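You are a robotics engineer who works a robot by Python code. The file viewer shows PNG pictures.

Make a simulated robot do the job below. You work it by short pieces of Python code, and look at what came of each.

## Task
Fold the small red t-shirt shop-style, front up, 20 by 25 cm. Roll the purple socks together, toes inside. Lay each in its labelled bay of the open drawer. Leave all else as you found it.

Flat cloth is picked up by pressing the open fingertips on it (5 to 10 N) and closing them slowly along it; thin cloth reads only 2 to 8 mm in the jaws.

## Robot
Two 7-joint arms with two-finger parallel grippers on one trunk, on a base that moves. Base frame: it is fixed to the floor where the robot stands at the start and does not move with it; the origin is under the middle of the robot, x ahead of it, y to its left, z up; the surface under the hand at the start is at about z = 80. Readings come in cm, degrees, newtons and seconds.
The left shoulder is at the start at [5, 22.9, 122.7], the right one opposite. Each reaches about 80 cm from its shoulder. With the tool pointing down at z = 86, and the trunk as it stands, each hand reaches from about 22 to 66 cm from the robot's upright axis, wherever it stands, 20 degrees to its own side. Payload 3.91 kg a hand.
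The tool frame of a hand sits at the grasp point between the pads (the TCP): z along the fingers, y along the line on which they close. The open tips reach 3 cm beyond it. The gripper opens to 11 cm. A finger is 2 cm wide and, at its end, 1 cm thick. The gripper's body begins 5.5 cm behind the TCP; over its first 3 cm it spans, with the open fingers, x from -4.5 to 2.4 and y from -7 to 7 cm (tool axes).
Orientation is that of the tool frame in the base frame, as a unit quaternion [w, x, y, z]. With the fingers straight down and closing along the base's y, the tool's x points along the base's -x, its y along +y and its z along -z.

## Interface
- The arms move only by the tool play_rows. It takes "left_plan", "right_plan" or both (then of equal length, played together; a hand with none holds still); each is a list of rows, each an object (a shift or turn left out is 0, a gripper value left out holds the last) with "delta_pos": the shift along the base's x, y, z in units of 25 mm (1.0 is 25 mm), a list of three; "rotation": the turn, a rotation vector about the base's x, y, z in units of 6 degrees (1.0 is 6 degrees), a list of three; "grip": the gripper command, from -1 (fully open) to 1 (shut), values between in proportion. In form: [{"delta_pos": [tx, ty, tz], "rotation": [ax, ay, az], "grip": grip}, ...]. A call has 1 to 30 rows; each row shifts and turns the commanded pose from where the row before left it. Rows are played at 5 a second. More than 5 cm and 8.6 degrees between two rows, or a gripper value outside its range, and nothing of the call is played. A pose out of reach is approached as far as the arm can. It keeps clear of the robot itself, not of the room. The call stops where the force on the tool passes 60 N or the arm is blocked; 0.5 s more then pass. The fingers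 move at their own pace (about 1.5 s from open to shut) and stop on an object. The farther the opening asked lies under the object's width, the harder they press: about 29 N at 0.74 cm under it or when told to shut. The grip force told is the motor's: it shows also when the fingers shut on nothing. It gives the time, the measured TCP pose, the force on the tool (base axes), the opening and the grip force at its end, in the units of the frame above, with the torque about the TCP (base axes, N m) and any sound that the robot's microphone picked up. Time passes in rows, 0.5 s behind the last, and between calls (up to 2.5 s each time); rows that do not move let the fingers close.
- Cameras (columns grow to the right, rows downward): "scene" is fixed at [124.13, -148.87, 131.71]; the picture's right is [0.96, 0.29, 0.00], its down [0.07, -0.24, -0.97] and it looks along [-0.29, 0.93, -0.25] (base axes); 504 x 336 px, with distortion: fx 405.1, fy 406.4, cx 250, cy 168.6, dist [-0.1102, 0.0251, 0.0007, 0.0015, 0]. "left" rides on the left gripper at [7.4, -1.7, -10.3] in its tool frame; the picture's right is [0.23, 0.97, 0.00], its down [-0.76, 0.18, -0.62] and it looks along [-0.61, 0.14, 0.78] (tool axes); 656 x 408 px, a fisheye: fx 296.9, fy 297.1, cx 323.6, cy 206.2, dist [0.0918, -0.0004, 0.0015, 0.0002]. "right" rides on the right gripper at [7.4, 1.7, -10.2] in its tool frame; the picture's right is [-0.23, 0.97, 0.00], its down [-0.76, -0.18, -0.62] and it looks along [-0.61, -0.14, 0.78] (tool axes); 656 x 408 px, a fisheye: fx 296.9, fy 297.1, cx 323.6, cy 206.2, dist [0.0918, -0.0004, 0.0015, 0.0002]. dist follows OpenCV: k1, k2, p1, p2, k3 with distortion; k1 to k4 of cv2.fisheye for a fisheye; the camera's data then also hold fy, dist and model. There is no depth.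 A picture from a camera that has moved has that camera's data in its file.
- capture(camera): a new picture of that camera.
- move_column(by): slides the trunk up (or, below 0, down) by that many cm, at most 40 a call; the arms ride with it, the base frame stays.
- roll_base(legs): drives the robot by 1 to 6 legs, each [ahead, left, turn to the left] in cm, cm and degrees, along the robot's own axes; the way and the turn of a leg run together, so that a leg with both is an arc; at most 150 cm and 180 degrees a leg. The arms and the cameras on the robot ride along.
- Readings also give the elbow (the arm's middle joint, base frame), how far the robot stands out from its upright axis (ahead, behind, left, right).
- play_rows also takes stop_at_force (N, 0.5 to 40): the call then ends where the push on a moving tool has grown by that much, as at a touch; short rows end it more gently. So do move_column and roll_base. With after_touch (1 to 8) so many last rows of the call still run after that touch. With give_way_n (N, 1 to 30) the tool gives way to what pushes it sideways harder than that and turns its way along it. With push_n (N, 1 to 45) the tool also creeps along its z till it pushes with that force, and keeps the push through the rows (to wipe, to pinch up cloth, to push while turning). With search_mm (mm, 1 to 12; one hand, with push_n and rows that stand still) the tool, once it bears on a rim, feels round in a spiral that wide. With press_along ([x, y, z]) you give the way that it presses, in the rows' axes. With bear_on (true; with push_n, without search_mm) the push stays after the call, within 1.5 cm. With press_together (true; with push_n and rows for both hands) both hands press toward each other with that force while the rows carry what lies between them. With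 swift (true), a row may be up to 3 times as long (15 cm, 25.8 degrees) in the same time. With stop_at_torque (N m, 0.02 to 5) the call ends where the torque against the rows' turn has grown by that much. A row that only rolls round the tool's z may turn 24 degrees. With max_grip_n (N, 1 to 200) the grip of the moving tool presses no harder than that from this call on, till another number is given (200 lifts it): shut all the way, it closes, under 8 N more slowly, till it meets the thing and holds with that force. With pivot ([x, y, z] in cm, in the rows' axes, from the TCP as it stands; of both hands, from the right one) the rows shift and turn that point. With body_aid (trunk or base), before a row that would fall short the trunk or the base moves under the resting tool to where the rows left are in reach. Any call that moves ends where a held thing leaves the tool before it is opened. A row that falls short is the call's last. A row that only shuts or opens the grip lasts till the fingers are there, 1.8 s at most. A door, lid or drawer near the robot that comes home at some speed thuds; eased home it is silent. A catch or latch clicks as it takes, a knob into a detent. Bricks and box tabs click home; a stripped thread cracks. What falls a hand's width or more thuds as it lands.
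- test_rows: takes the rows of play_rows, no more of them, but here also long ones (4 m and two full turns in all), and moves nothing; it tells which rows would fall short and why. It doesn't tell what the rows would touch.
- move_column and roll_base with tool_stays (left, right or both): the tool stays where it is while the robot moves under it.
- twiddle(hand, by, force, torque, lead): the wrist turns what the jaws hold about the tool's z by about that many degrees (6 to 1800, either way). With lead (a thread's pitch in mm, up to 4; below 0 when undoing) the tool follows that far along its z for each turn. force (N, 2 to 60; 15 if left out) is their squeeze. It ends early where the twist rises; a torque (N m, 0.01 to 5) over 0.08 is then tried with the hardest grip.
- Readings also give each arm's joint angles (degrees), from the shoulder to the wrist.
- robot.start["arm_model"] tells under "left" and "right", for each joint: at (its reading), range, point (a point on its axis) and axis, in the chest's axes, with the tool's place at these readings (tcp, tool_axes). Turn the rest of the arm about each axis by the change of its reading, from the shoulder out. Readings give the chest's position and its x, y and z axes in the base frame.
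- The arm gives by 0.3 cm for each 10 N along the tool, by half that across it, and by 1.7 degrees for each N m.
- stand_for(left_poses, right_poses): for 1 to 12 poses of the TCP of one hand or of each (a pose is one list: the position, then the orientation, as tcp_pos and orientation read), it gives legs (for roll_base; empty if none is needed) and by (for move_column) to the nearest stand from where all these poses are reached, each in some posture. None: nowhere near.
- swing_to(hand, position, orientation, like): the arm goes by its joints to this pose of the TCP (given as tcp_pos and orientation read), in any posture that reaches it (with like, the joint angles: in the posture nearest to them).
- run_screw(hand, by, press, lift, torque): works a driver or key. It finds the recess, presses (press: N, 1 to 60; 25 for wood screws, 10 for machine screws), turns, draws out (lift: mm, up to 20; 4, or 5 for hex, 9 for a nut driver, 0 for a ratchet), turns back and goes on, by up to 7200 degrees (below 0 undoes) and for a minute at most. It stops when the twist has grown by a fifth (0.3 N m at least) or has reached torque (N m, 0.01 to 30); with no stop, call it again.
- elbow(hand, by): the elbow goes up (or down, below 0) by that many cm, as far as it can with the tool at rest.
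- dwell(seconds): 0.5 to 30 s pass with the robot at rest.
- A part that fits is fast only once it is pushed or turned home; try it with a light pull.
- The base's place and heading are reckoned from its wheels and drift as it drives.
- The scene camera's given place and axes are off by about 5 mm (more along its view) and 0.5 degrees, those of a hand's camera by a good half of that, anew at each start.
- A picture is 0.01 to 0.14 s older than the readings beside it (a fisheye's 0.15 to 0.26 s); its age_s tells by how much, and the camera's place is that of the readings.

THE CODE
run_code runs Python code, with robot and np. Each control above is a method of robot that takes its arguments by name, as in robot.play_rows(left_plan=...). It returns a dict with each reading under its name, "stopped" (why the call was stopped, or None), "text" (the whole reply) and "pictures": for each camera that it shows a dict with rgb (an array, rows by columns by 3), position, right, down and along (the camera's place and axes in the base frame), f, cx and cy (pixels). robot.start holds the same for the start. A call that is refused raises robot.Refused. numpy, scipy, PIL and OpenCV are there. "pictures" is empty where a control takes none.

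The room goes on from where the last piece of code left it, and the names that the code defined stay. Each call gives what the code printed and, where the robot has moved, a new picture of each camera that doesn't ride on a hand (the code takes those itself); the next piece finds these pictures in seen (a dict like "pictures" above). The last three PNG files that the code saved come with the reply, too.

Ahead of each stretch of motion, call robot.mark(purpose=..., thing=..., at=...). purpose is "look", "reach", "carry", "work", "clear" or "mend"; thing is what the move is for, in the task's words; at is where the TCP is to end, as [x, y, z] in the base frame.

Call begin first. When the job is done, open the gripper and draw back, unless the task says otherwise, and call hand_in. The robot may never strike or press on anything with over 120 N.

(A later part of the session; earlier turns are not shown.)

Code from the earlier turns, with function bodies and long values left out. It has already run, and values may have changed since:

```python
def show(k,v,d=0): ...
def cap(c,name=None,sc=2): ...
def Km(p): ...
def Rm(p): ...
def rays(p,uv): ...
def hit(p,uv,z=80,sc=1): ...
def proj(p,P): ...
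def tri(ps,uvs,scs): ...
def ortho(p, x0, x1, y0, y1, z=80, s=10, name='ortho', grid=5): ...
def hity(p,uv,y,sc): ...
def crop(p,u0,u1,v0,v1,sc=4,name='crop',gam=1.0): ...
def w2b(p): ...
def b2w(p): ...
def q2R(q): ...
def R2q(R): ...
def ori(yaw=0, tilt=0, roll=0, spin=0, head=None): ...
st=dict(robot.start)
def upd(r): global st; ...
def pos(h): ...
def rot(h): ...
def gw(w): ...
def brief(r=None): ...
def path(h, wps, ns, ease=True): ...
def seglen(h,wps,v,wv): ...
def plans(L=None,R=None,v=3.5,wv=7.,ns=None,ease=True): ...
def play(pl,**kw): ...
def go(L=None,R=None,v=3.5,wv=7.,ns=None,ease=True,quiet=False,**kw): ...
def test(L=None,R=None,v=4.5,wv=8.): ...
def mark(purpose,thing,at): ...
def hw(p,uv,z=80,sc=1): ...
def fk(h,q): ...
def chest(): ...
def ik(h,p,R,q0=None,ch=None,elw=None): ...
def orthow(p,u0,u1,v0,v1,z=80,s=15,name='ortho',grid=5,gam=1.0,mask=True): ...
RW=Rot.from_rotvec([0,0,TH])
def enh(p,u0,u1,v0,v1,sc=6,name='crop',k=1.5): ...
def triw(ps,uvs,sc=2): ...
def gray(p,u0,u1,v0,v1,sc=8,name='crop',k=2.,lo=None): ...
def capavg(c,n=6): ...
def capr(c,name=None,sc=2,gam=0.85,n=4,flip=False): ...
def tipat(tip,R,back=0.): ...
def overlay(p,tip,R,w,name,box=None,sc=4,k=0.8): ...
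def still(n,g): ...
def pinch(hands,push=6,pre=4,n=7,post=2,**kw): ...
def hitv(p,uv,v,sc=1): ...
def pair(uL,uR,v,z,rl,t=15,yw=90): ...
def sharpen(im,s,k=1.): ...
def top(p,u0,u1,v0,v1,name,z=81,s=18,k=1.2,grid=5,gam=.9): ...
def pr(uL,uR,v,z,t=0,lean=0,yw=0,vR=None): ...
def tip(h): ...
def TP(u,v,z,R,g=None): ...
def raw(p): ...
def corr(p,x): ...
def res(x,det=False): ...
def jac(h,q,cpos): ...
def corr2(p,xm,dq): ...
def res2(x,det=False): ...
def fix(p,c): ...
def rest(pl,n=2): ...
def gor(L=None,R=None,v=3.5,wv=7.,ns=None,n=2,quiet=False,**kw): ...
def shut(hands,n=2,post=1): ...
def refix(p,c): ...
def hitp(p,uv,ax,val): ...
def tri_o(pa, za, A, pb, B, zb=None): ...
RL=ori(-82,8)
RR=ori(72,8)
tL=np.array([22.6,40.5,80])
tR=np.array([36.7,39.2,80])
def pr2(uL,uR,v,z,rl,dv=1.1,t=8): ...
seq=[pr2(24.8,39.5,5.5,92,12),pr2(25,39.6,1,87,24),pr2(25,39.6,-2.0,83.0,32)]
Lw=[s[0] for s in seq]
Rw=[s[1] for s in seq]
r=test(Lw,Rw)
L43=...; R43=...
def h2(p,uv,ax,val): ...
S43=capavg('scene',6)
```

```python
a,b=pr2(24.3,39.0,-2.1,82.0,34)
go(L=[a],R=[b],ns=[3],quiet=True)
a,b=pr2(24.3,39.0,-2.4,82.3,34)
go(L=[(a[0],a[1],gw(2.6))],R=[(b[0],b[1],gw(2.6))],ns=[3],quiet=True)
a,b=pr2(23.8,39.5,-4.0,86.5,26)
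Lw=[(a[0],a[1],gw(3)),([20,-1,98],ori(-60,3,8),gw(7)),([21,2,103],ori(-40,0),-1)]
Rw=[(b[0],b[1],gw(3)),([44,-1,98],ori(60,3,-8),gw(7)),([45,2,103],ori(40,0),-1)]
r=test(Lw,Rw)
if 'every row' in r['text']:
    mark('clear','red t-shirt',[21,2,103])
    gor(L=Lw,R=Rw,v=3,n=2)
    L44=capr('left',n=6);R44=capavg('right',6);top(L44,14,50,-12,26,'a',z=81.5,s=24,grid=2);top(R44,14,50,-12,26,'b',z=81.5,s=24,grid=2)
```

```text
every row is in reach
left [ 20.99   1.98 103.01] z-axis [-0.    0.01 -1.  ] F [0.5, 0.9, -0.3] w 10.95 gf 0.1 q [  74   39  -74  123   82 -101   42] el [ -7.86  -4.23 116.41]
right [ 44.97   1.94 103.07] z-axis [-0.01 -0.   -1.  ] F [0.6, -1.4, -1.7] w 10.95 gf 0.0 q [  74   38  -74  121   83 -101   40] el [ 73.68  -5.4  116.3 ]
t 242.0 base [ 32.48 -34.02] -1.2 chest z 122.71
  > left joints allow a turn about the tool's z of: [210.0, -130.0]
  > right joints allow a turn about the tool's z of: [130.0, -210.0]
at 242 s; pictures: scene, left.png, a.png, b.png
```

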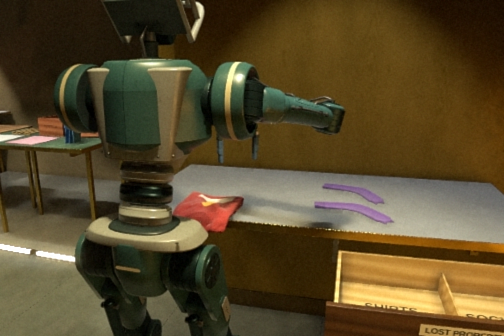

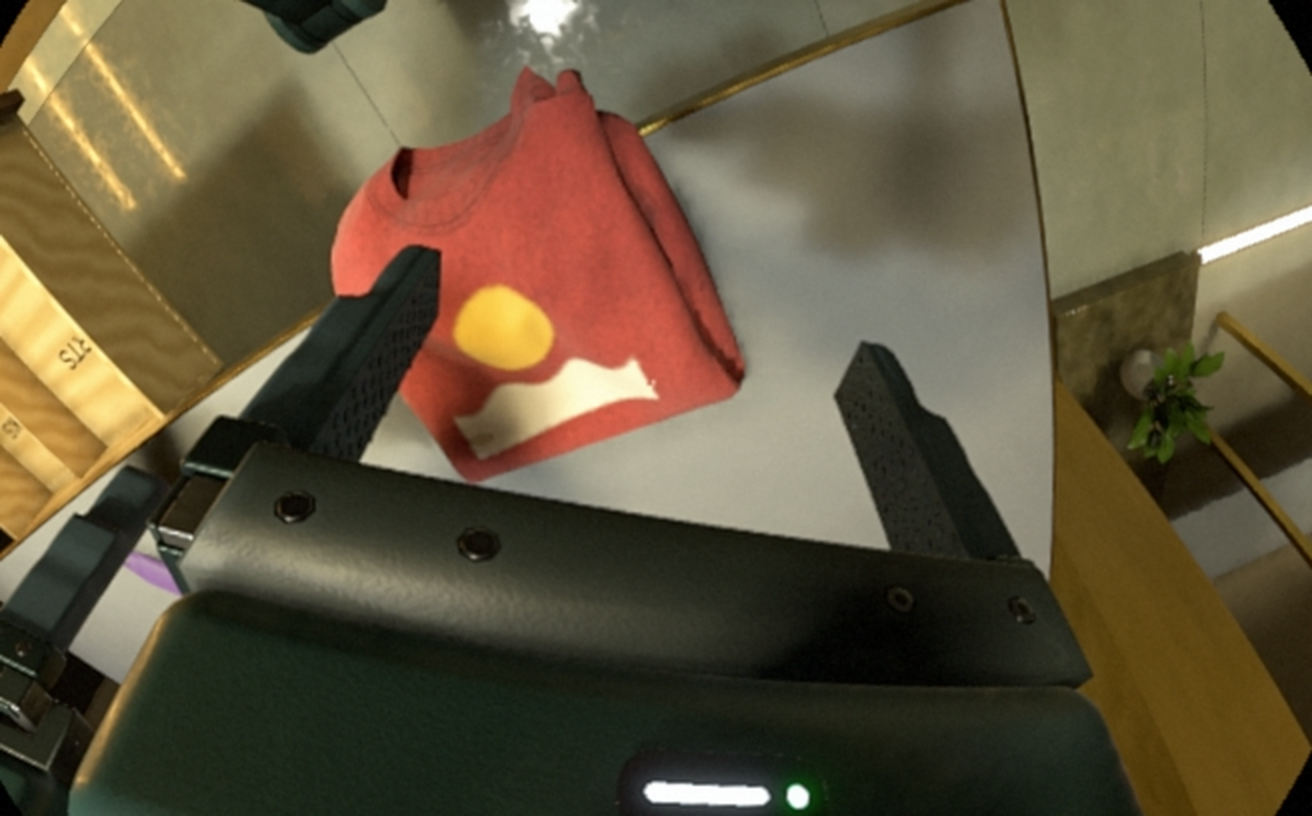

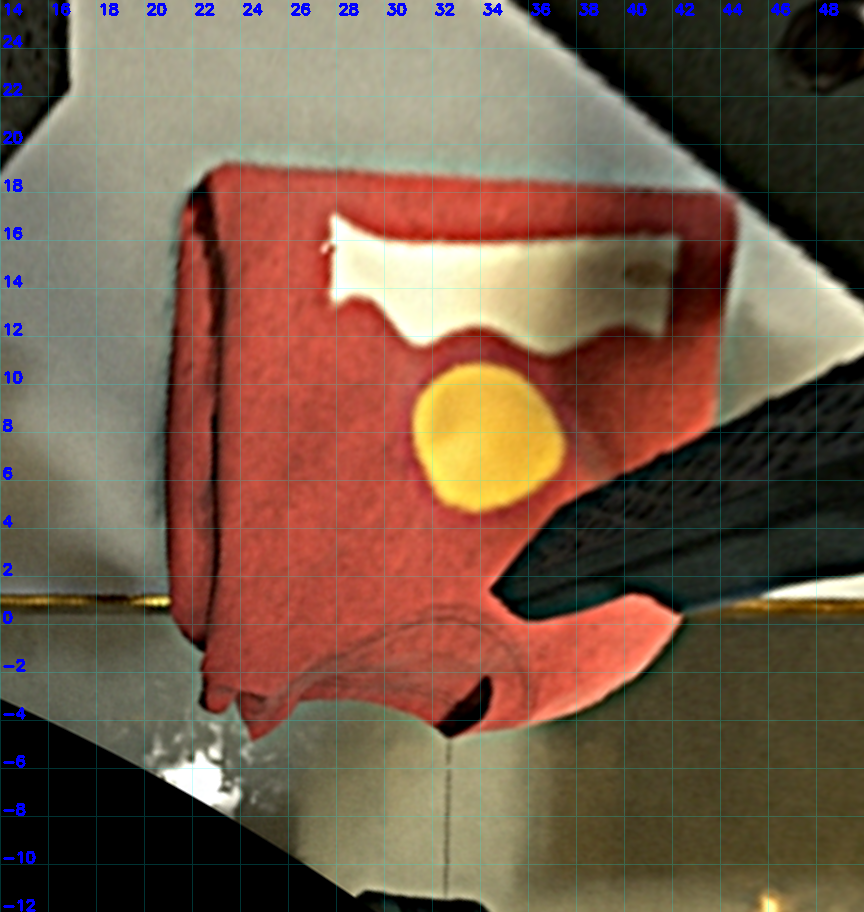

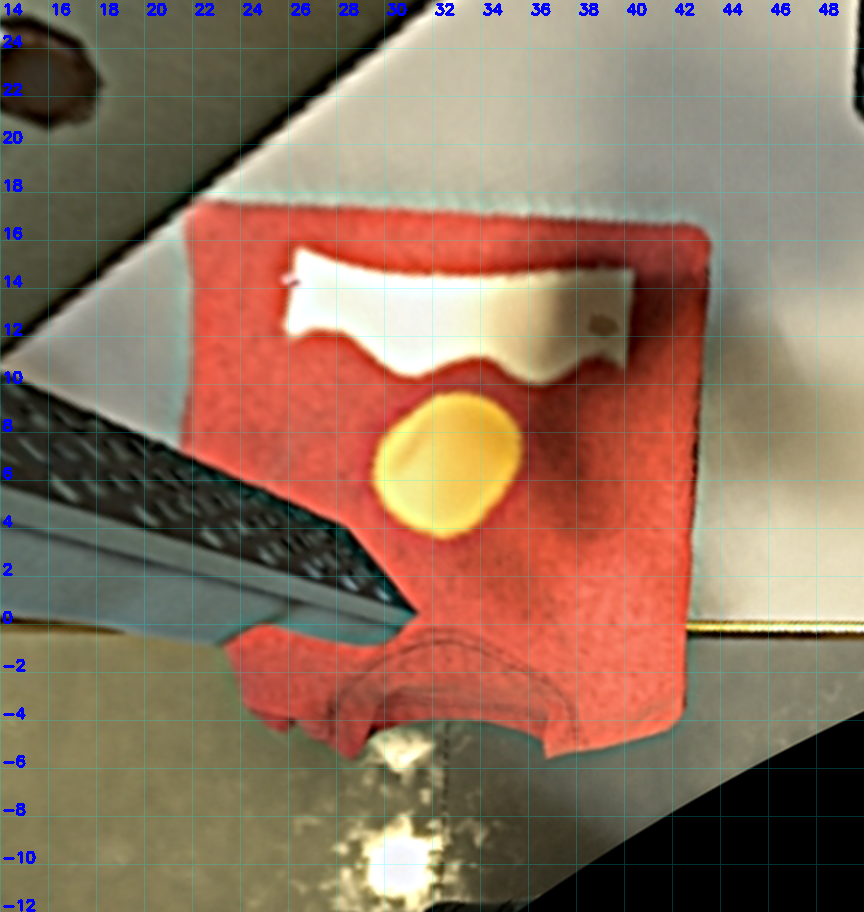

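```python
mark('reach','purple socks',[84,20,104])
r=upd(robot.roll_base(legs=[[2,-12,0],[13,-10,0]]));brief(r)
gor(L=[([60,24,103],ori(-50,5),-1)],R=[([84,17,104],ori(5,0),-1)],n=2)
L45=capr('left',n=6);R45=capavg('right',6);top(L45,60,106,2,56,'a',z=80.4,s=18,grid=2);top(R45,60,106,2,56,'b',z=80.4,s=18,grid=2)
```

```text
left [ 43.13  17.09 102.98] z-axis [-0.    0.01 -1.  ] F [0.7, 0.6, -1.0] w 10.95 gf 0.0 q [  74   39  -74  123   82 -101   42] el [ 14.23  10.83 116.32]
right [ 67.14  17.11 103.04] z-axis [-0.01 -0.   -1.  ] F [1.0, -1.3, -1.7] w 10.95 gf 0.1 q [  74   38  -74  121   83 -101   39] el [ 95.9    9.76 116.3 ]
t 245.1 base [ 55.07 -19.41] -1.3 chest z 122.71
left [ 60.    23.93 102.96] z-axis [ 0.07  0.06 -1.  ] F [0.4, 0.7, -1.2] w 10.95 gf 0.1 q [ 78   9 -77  92  75 -97  31] el [ 29.84  16.53 116.5 ]
right [ 83.9   16.85 104.06] z-axis [ 0.  0. -1.] F [0.5, -0.7, -1.6] w 10.95 gf 0.0 q [ 70  69 -66 124  86 -98  48] el [106.27  -2.8  119.01]
t 247.7 base [ 55.1  -19.37] -1.3 chest z 122.72
  > left joints allow a turn about the tool's z of: [200.0, -150.0]
  > right joints allow a turn about the tool's z of: [120.0, -220.0]
at 248 s; pictures: scene, left.png, a.png, b.png
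```

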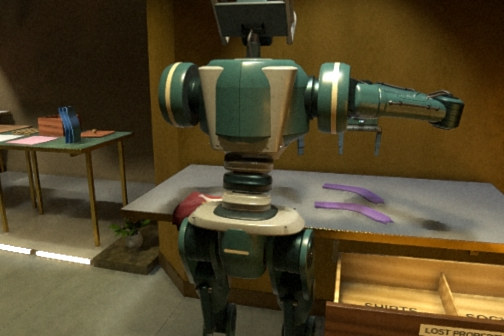

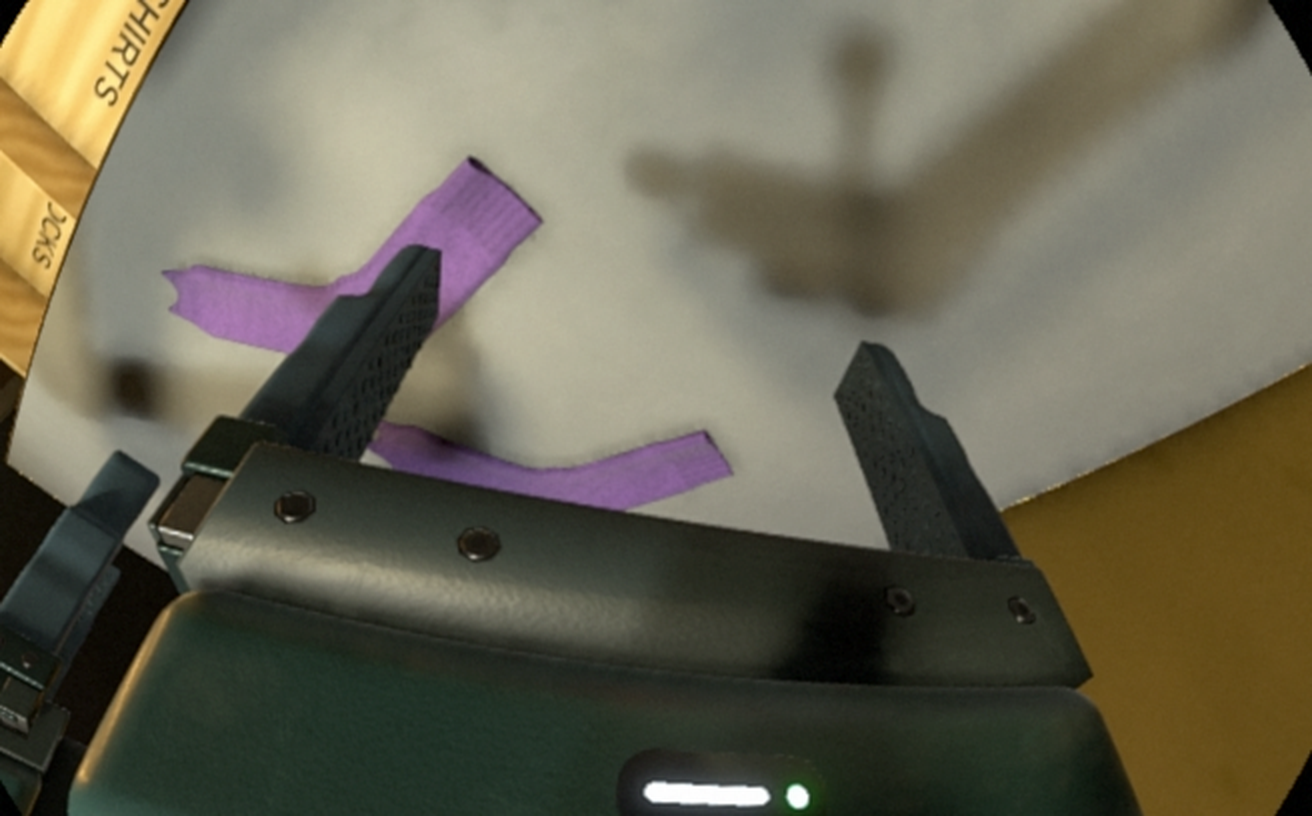

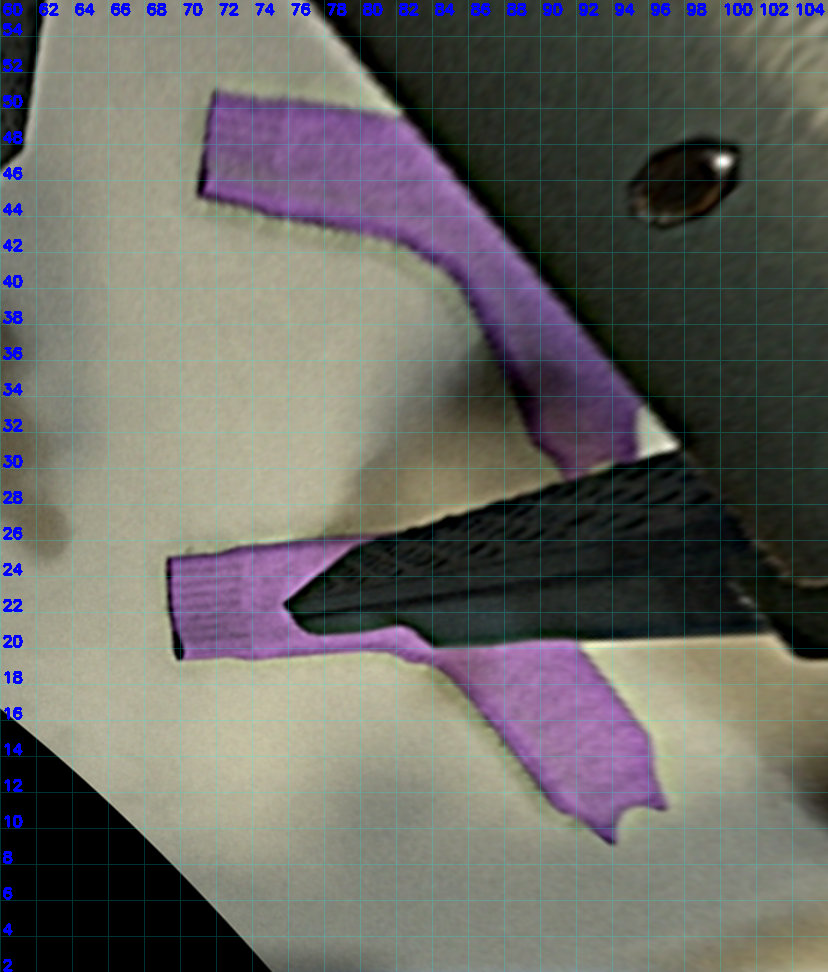

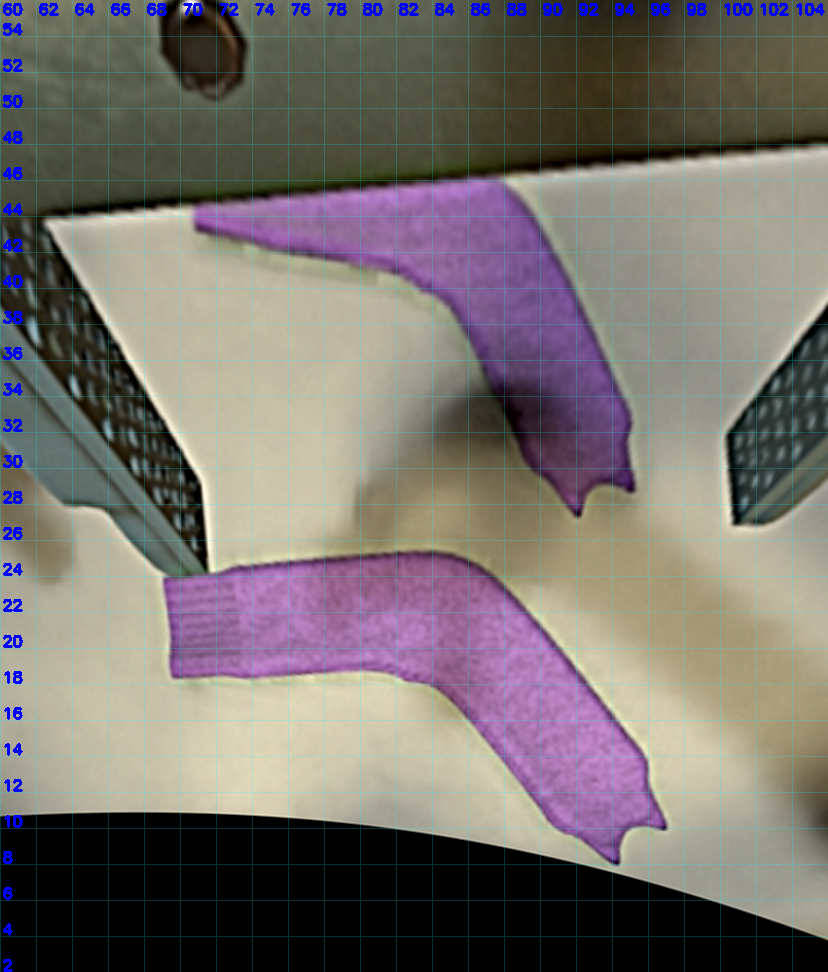

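```python
def fkw(h,q):
    c,Rc=chest();a,b,e,w=fk(h,q);return b2w(Rc.apply(a)+c),Rc*b,b2w(Rc.apply(e)+c),b2w(Rc.apply(w)+c)
for q in ([30,35,-50,85,0,0,0],[20,40,-50,95,0,0,0],[25,55,-60,100,0,0,0],[35,60,-80,100,0,0,0],[10,30,-35,95,0,0,0]):
    p,R,e,w=fkw('right',q);print(q,p,RW.inv().apply(R.apply([0,0,1])),RW.inv().apply(R.apply([1,0,0])),e)
def spinrows(R,deg,n,g=None):
    ax=R.apply([0,0,1]);return [dict(delta_pos=[0,0,0],rotation=(ax*deg/n/6).tolist()) for i in range(n)]
p,R,e,w=fkw('right',[25,55,-60,100,86,0,48])
base=path('right',[(p,R)],[6],False)
for d in (480,-480):
    r=robot.test_rows(right_plan=base+spinrows(R,d,24));print(d,r['text'])
```

```text
[30, 35, -50, 85, 0, 0, 0] [68.37 40.09 93.31] [-0.56  0.82 -0.12] [ 0.63  0.33 -0.7 ] [ 94.59  -0.7  100.61]
[20, 40, -50, 95, 0, 0, 0] [67.18 32.44 89.68] [-0.63  0.76 -0.18] [ 0.59  0.32 -0.74] [96.73 -5.32 99.92]
[25, 55, -60, 100, 0, 0, 0] [73.48 29.45 88.18] [-0.62  0.71 -0.33] [ 0.73  0.36 -0.59] [102.37  -6.07 105.74]
[35, 60, -80, 100, 0, 0, 0] [74.76 24.36 82.4 ] [-0.63  0.58 -0.52] [ 0.77  0.38 -0.51] [103.85  -4.96 108.82]
[10, 30, -35, 95, 0, 0, 0] [67.69 33.52 91.09] [-0.52  0.85 -0.07] [ 0.46  0.22 -0.86] [92.43 -8.54 96.  ]
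480 right hand would fall short: row 17, 18, 19, 20, 21, 22, 23, 24, 25, 26 (row 17: joint 5, 7 at its end (1 is at the shoulder); short by 0.2 cm and 17.0 degrees; another posture of the arm reaches the last pose; with body_aid the robot looks for a place from which the rows are in reach)
-480 right hand would fall short: row 30 (row 30: joint 5, 7 at its end (1 is at the shoulder); short by 0.3 cm and 8.0 degrees; another posture of the arm reaches the last pose; with body_aid the robot looks for a place from which the rows are in reach)
at 248 s; pictures: scene
```

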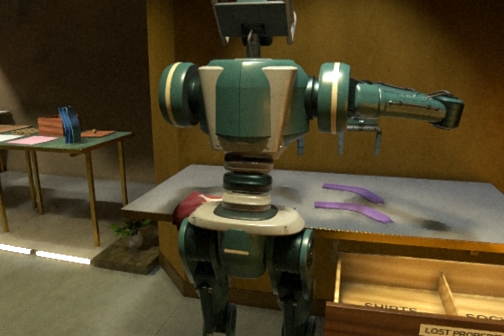

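```python
RR=ori(-10,22);tR=np.array([72.2,46.2,80])
Rw=[([79,32,100],ori(-5,15),gw(6)),(tipat(tR,RR,6),RR,gw(4))]
r=test(None,Rw+[(tipat(tR,RR,0),RR)]);
Lw=[([52,20,103],ori(-50,5),-1),([50,20,103],ori(-55,8),-1)]
r=test(Lw,Rw)
if 'every row' in r['text']:
    mark('reach','far purple sock',tipat(tR,RR))
    gor(L=Lw,R=Rw,n=1)
    R46=capr('right',n=4);overlay(R46,tR,RR,4,'a');top(R46,62,92,36,56,'b',z=80.4,s=30,grid=1)
```

```text
every row is in reach
every row is in reach
left [ 49.94  19.99 102.99] z-axis [ 0.11  0.08 -0.99] F [0.6, 1.0, -1.4] w 10.95 gf 0.1 q [ 74  30 -75 115  77 -95  28] el [ 18.77  13.42 115.81]
right [71.6  42.88 88.34] z-axis [ 0.06  0.37 -0.93] F [-0.4, -0.6, -1.0] w 3.9 gf 0.1 q [ 65  22 -78  65  50 -68  55] el [ 88.2   11.96 110.7 ]
t 250.6 base [ 55.1  -19.37] -1.3 chest z 122.78
  > left joints allow a turn about the tool's z of: [200.0, -150.0]
  > right joints allow a turn about the tool's z of: [160.0, -230.0]
at 251 s; pictures: scene, right.png, a.png, b.png
```

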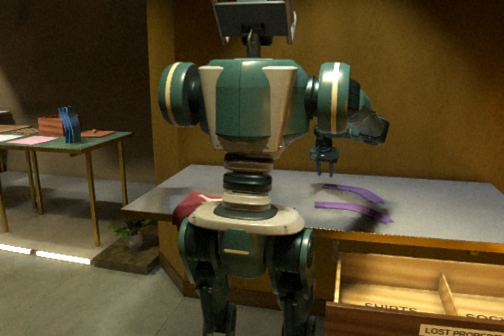

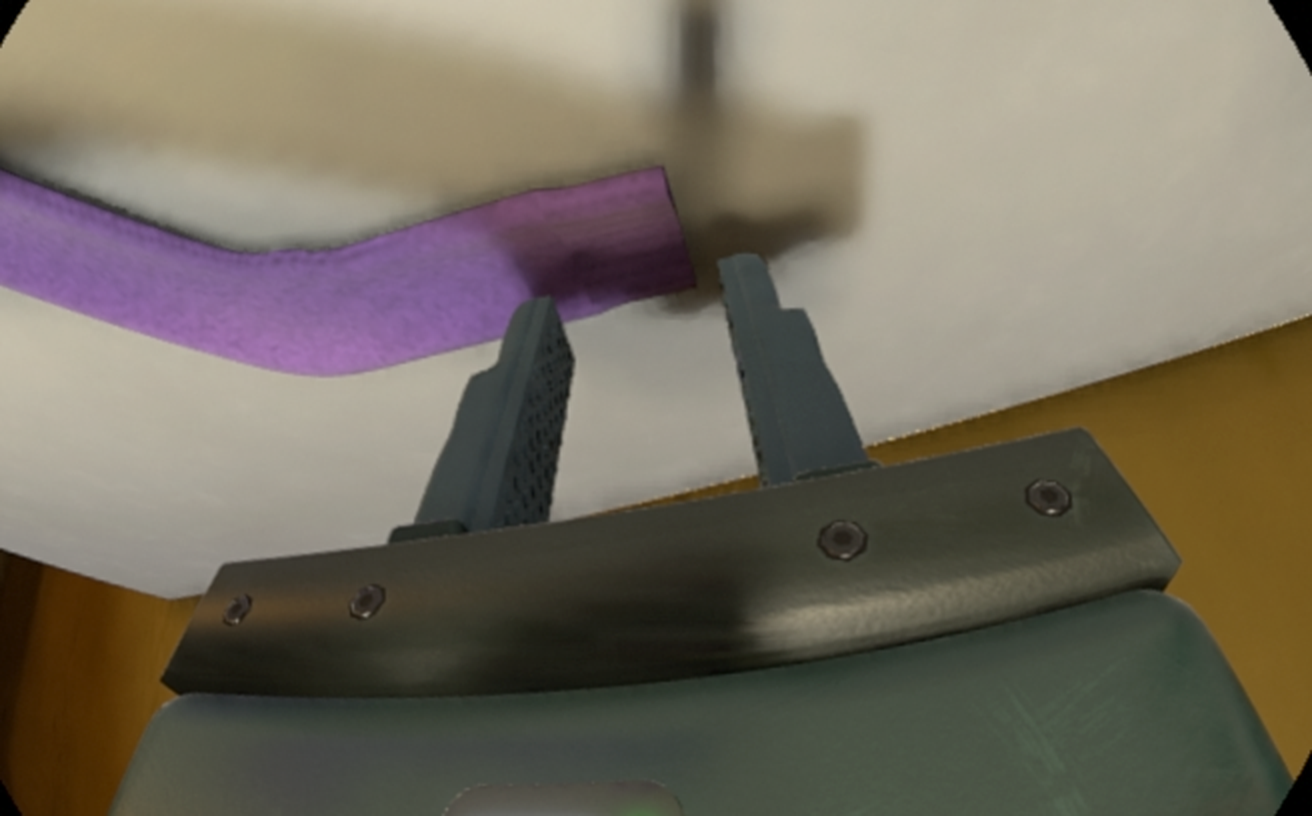

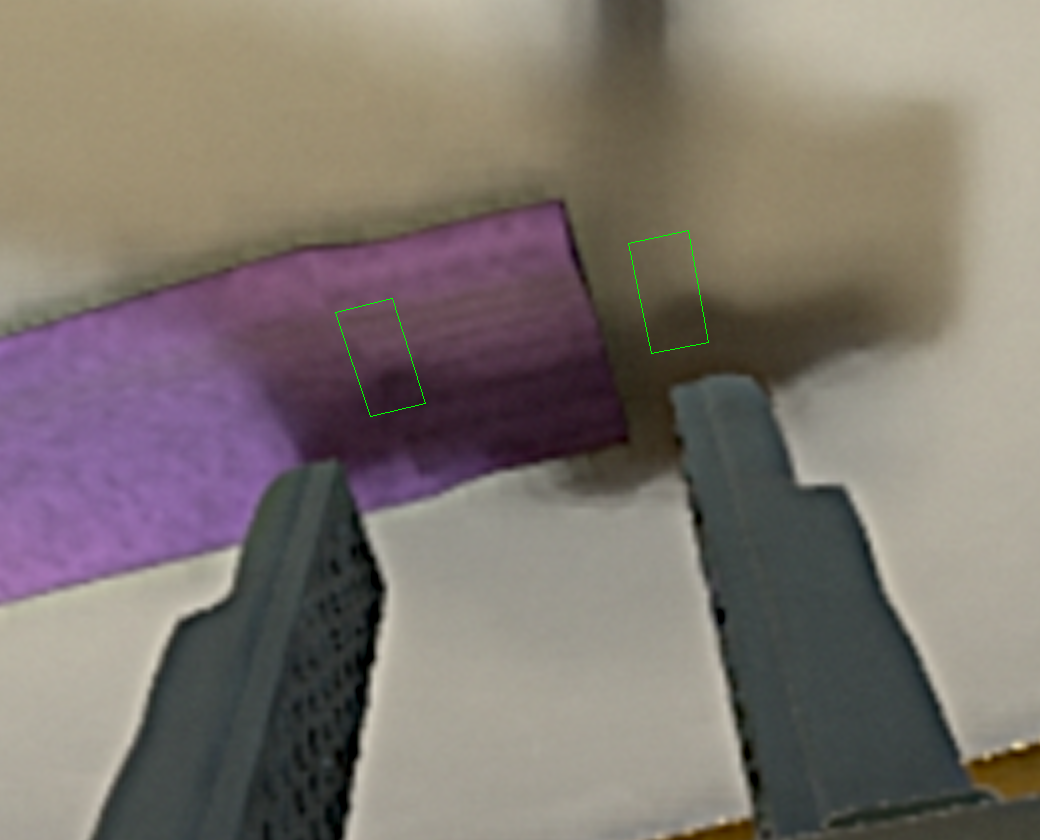

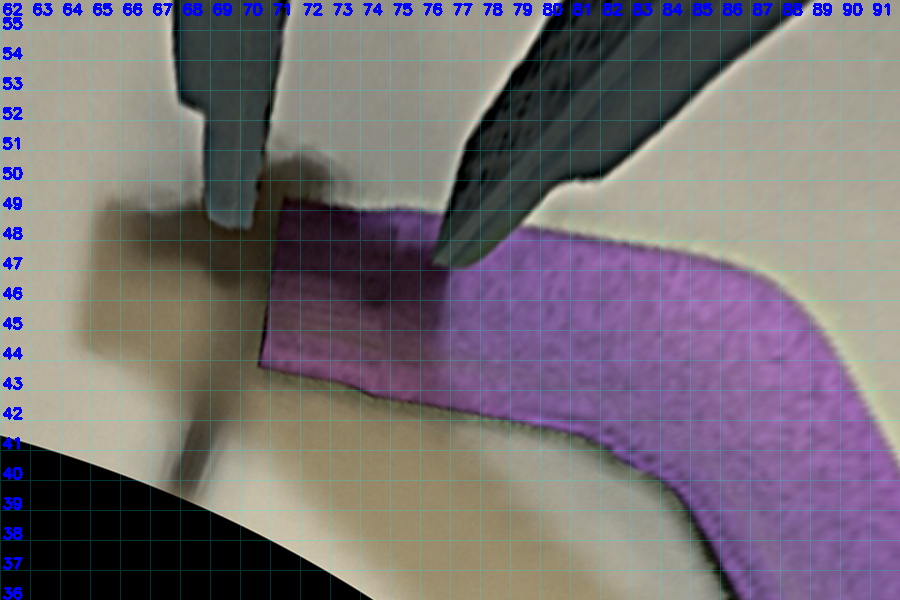

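```python
tR=np.array([72.3,46.5,80])
go(R=[(tipat(tR,RR,3.5),RR),(tipat(tR,RR,1.3),RR)],ns=[2,2],quiet=True)
pinch(['right'],push=6,pre=2,n=3,post=2)
Rw=[TP(72.8,46.3,83,RR),TP(77,43,94,ori(-10,16)),TP(83,33,105,ori(-5,10)),TP(86,24,112,ori(0,8))]
r=test(None,Rw)
if 'every row' in r['text']:
    mark('carry','far purple sock',Rw[-1][0])
    gor(R=Rw,v=3,n=2)
    R47=capr('right',n=3);L47=capr('left',n=3);S47=capavg('scene',3);enh(S47,300,430,90,230,7,'a',.6)
```

```text
left [ 49.93  19.94 103.05] z-axis [ 0.11  0.08 -0.99] F [0.4, 1.3, -0.8] w 10.95 gf 0.0 q [ 74  30 -75 115  77 -95  28] el [ 18.77  13.42 115.81]
right [72.16 45.56 83.  ] z-axis [ 0.07  0.37 -0.93] F [0.8, -1.4, 7.0] w 0.45 gf 5.7 q [ 62  13 -77  43  50 -59  46] el [ 83.34  12.62 109.02]
t 259.7 base [ 55.1  -19.37] -1.3 chest z 122.76
  > right joints allow a turn about the tool's z of: [140.0, -220.0]
every row is in reach
left [ 49.91  19.99 103.03] z-axis [ 0.11  0.08 -0.99] F [0.4, 1.1, -1.2] w 10.95 gf 0.1 q [ 74  30 -75 115  77 -95  28] el [ 18.77  13.4  115.7 ]
right [ 85.93  23.42 114.53] z-axis [-0.    0.14 -0.99] F [0.3, -0.4, -1.4] w 0.45 gf 4.6 q [  82   63  -60  111   89 -107   45] el [104.94   0.47 121.58]
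t 263.5 base [ 55.1  -19.37] -1.3 chest z 122.69
  > right joints allow a turn about the tool's z of: [120.0, -210.0]
at 269 s; pictures: scene, right.png, left.png, a.png
```

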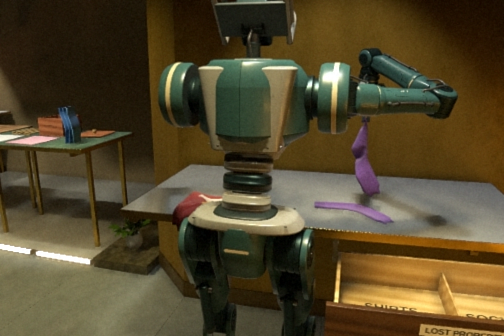

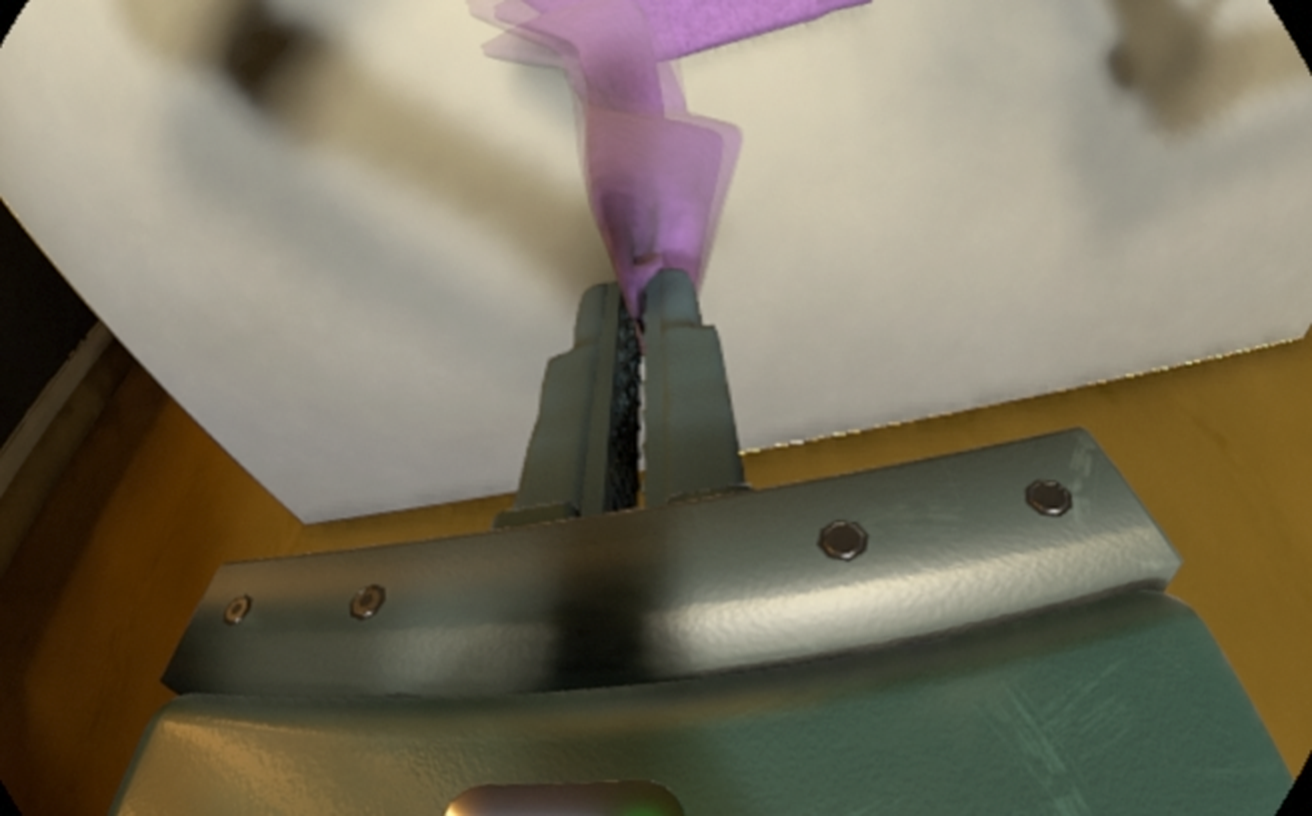

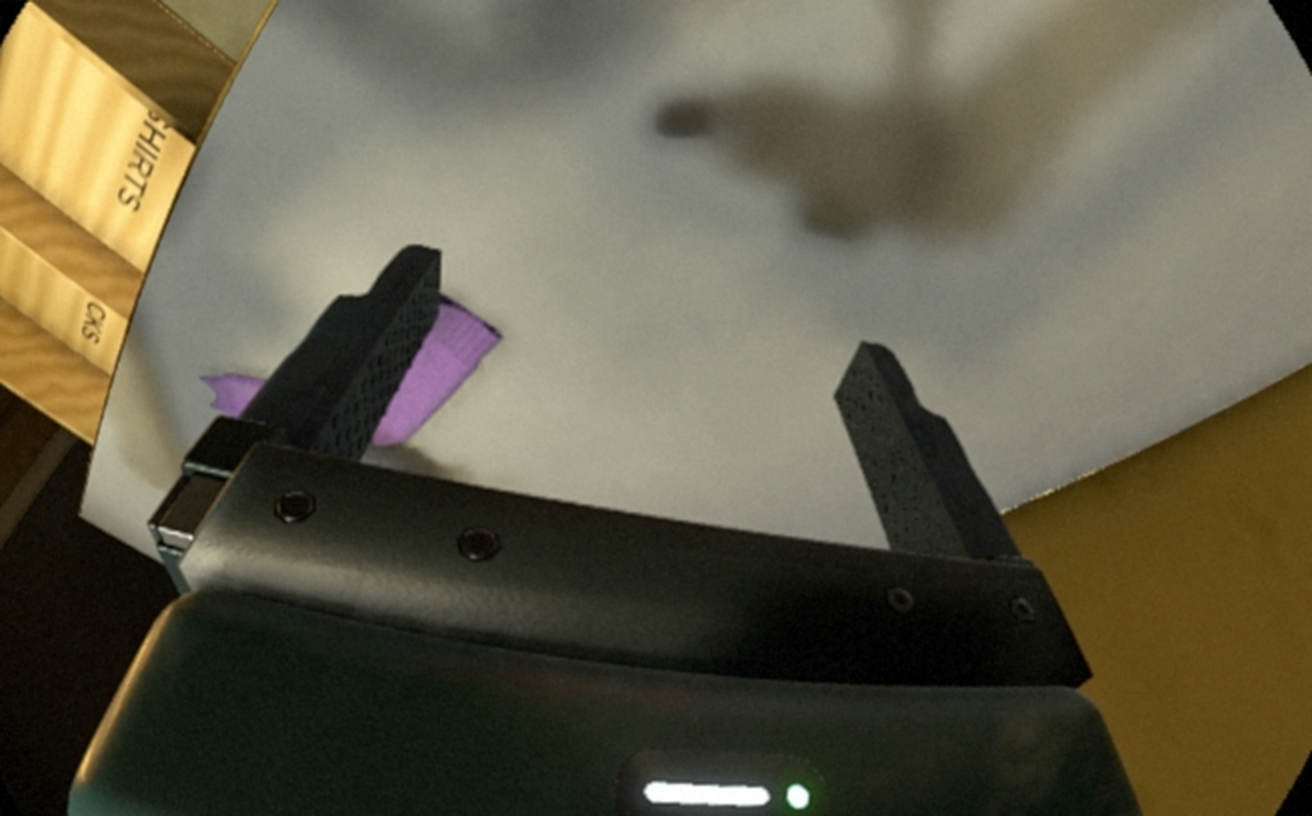

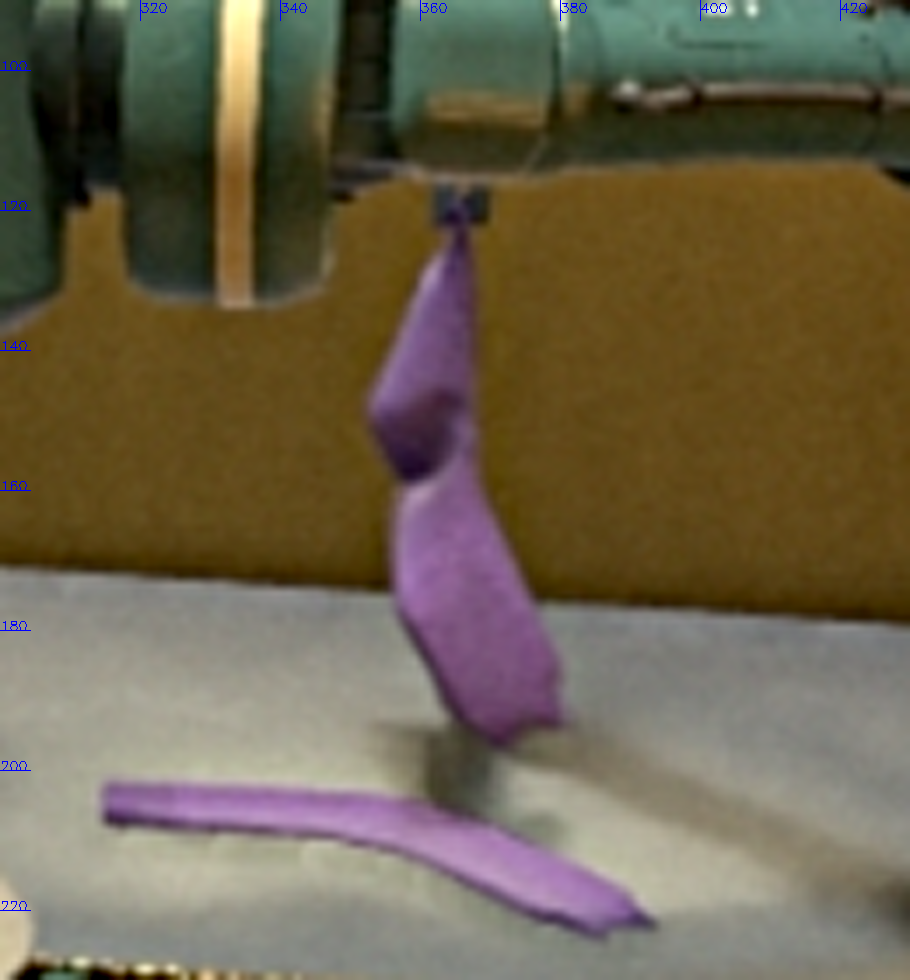

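```python
R47=capr('right',n=1);S47=capavg('scene',2);enh(S47,320,410,110,215,8,'a',.6)
print(hitp(S47,[(372,196),(380,193),(353,148),(367,150),(357,175),(376,175)],1,24).round(1))
print(tip('right'))
```

```text
[[ 89.7  24.   85. ]
 [ 92.4  24.   86.4]
 [ 81.7  24.  102.5]
 [ 86.7  24.  102.1]
 [ 83.8  24.   92.6]
 [ 90.5  24.   93.1]]
[ 85.92  23.84 111.56]
at 269 s; pictures: right.png, a.png
```

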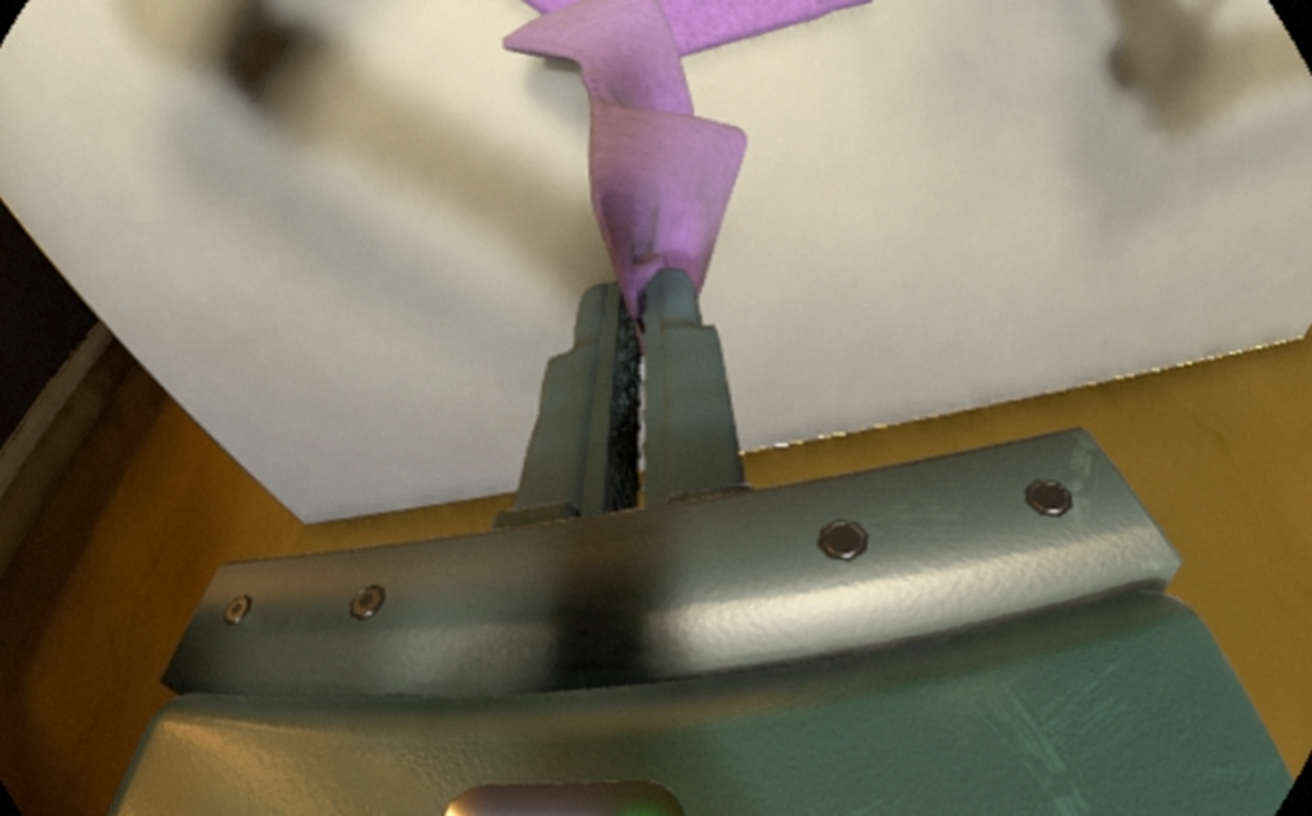

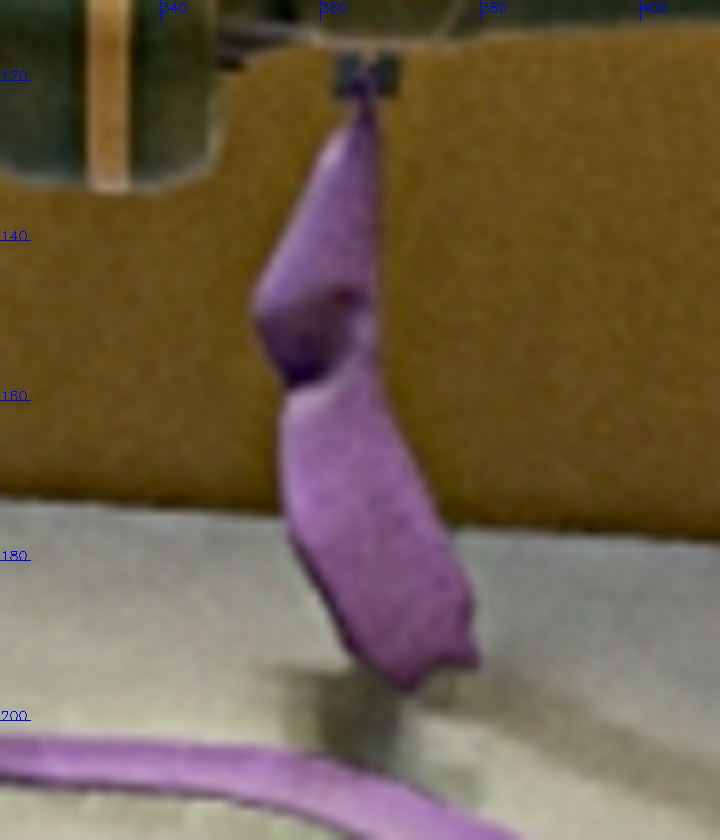

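```python
print(st.keys() if isinstance(st,dict) else st)
print(tip('left'),tip('right')) if False else None
```

```text
dict_keys(['stopped', 'text', 'time', 'left_tcp_pos', 'left_orientation', 'left_force', 'left_ft_torque', 'left_gripper_width', 'left_grip_force', 'left_joint angles', 'left_elbow', 'right_tcp_pos', 'right_orientation', 'right_force', 'right_ft_torque', 'right_gripper_width', 'right_grip_force', 'right_joint angles', 'right_elbow', 'trunk travel left (down, up)', 'robot x, y, heading', 'stands out', 'chest position', 'chest axes', 'pictures', 'arm_model', 'cut short', "right joints allow a turn about the tool's z of", "left joints allow a turn about the tool's z of", 'left_mean force', 'right_mean force', 'stopped in row 11 (right hand)', 'left hand out of reach, approached as far as the arm can'])
at 269 s; pictures: none, as the robot has not moved
```

```python
brief()
pS=capr('scene',n=4); pR=capr('right',n=4); pL=capr('left',n=4)
print(tip('right'),tip('left'))
```

```text
left [ 49.91  19.99 103.03] z-axis [ 0.11  0.08 -0.99] F [0.4, 1.1, -1.2] w 10.95 gf 0.1 q [ 74  30 -75 115  77 -95  28] el [ 18.77  13.4  115.7 ]
right [ 85.93  23.42 114.53] z-axis [-0.    0.14 -0.99] F [0.3, -0.4, -1.4] w 0.45 gf 4.6 q [  82   63  -60  111   89 -107   45] el [104.94   0.47 121.58]
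t 263.5 base [ 55.1  -19.37] -1.3 chest z 122.69
[ 85.92  23.84 111.56] [ 50.25  20.23 100.06]
at 269 s; pictures: scene.png, right.png, left.png
```

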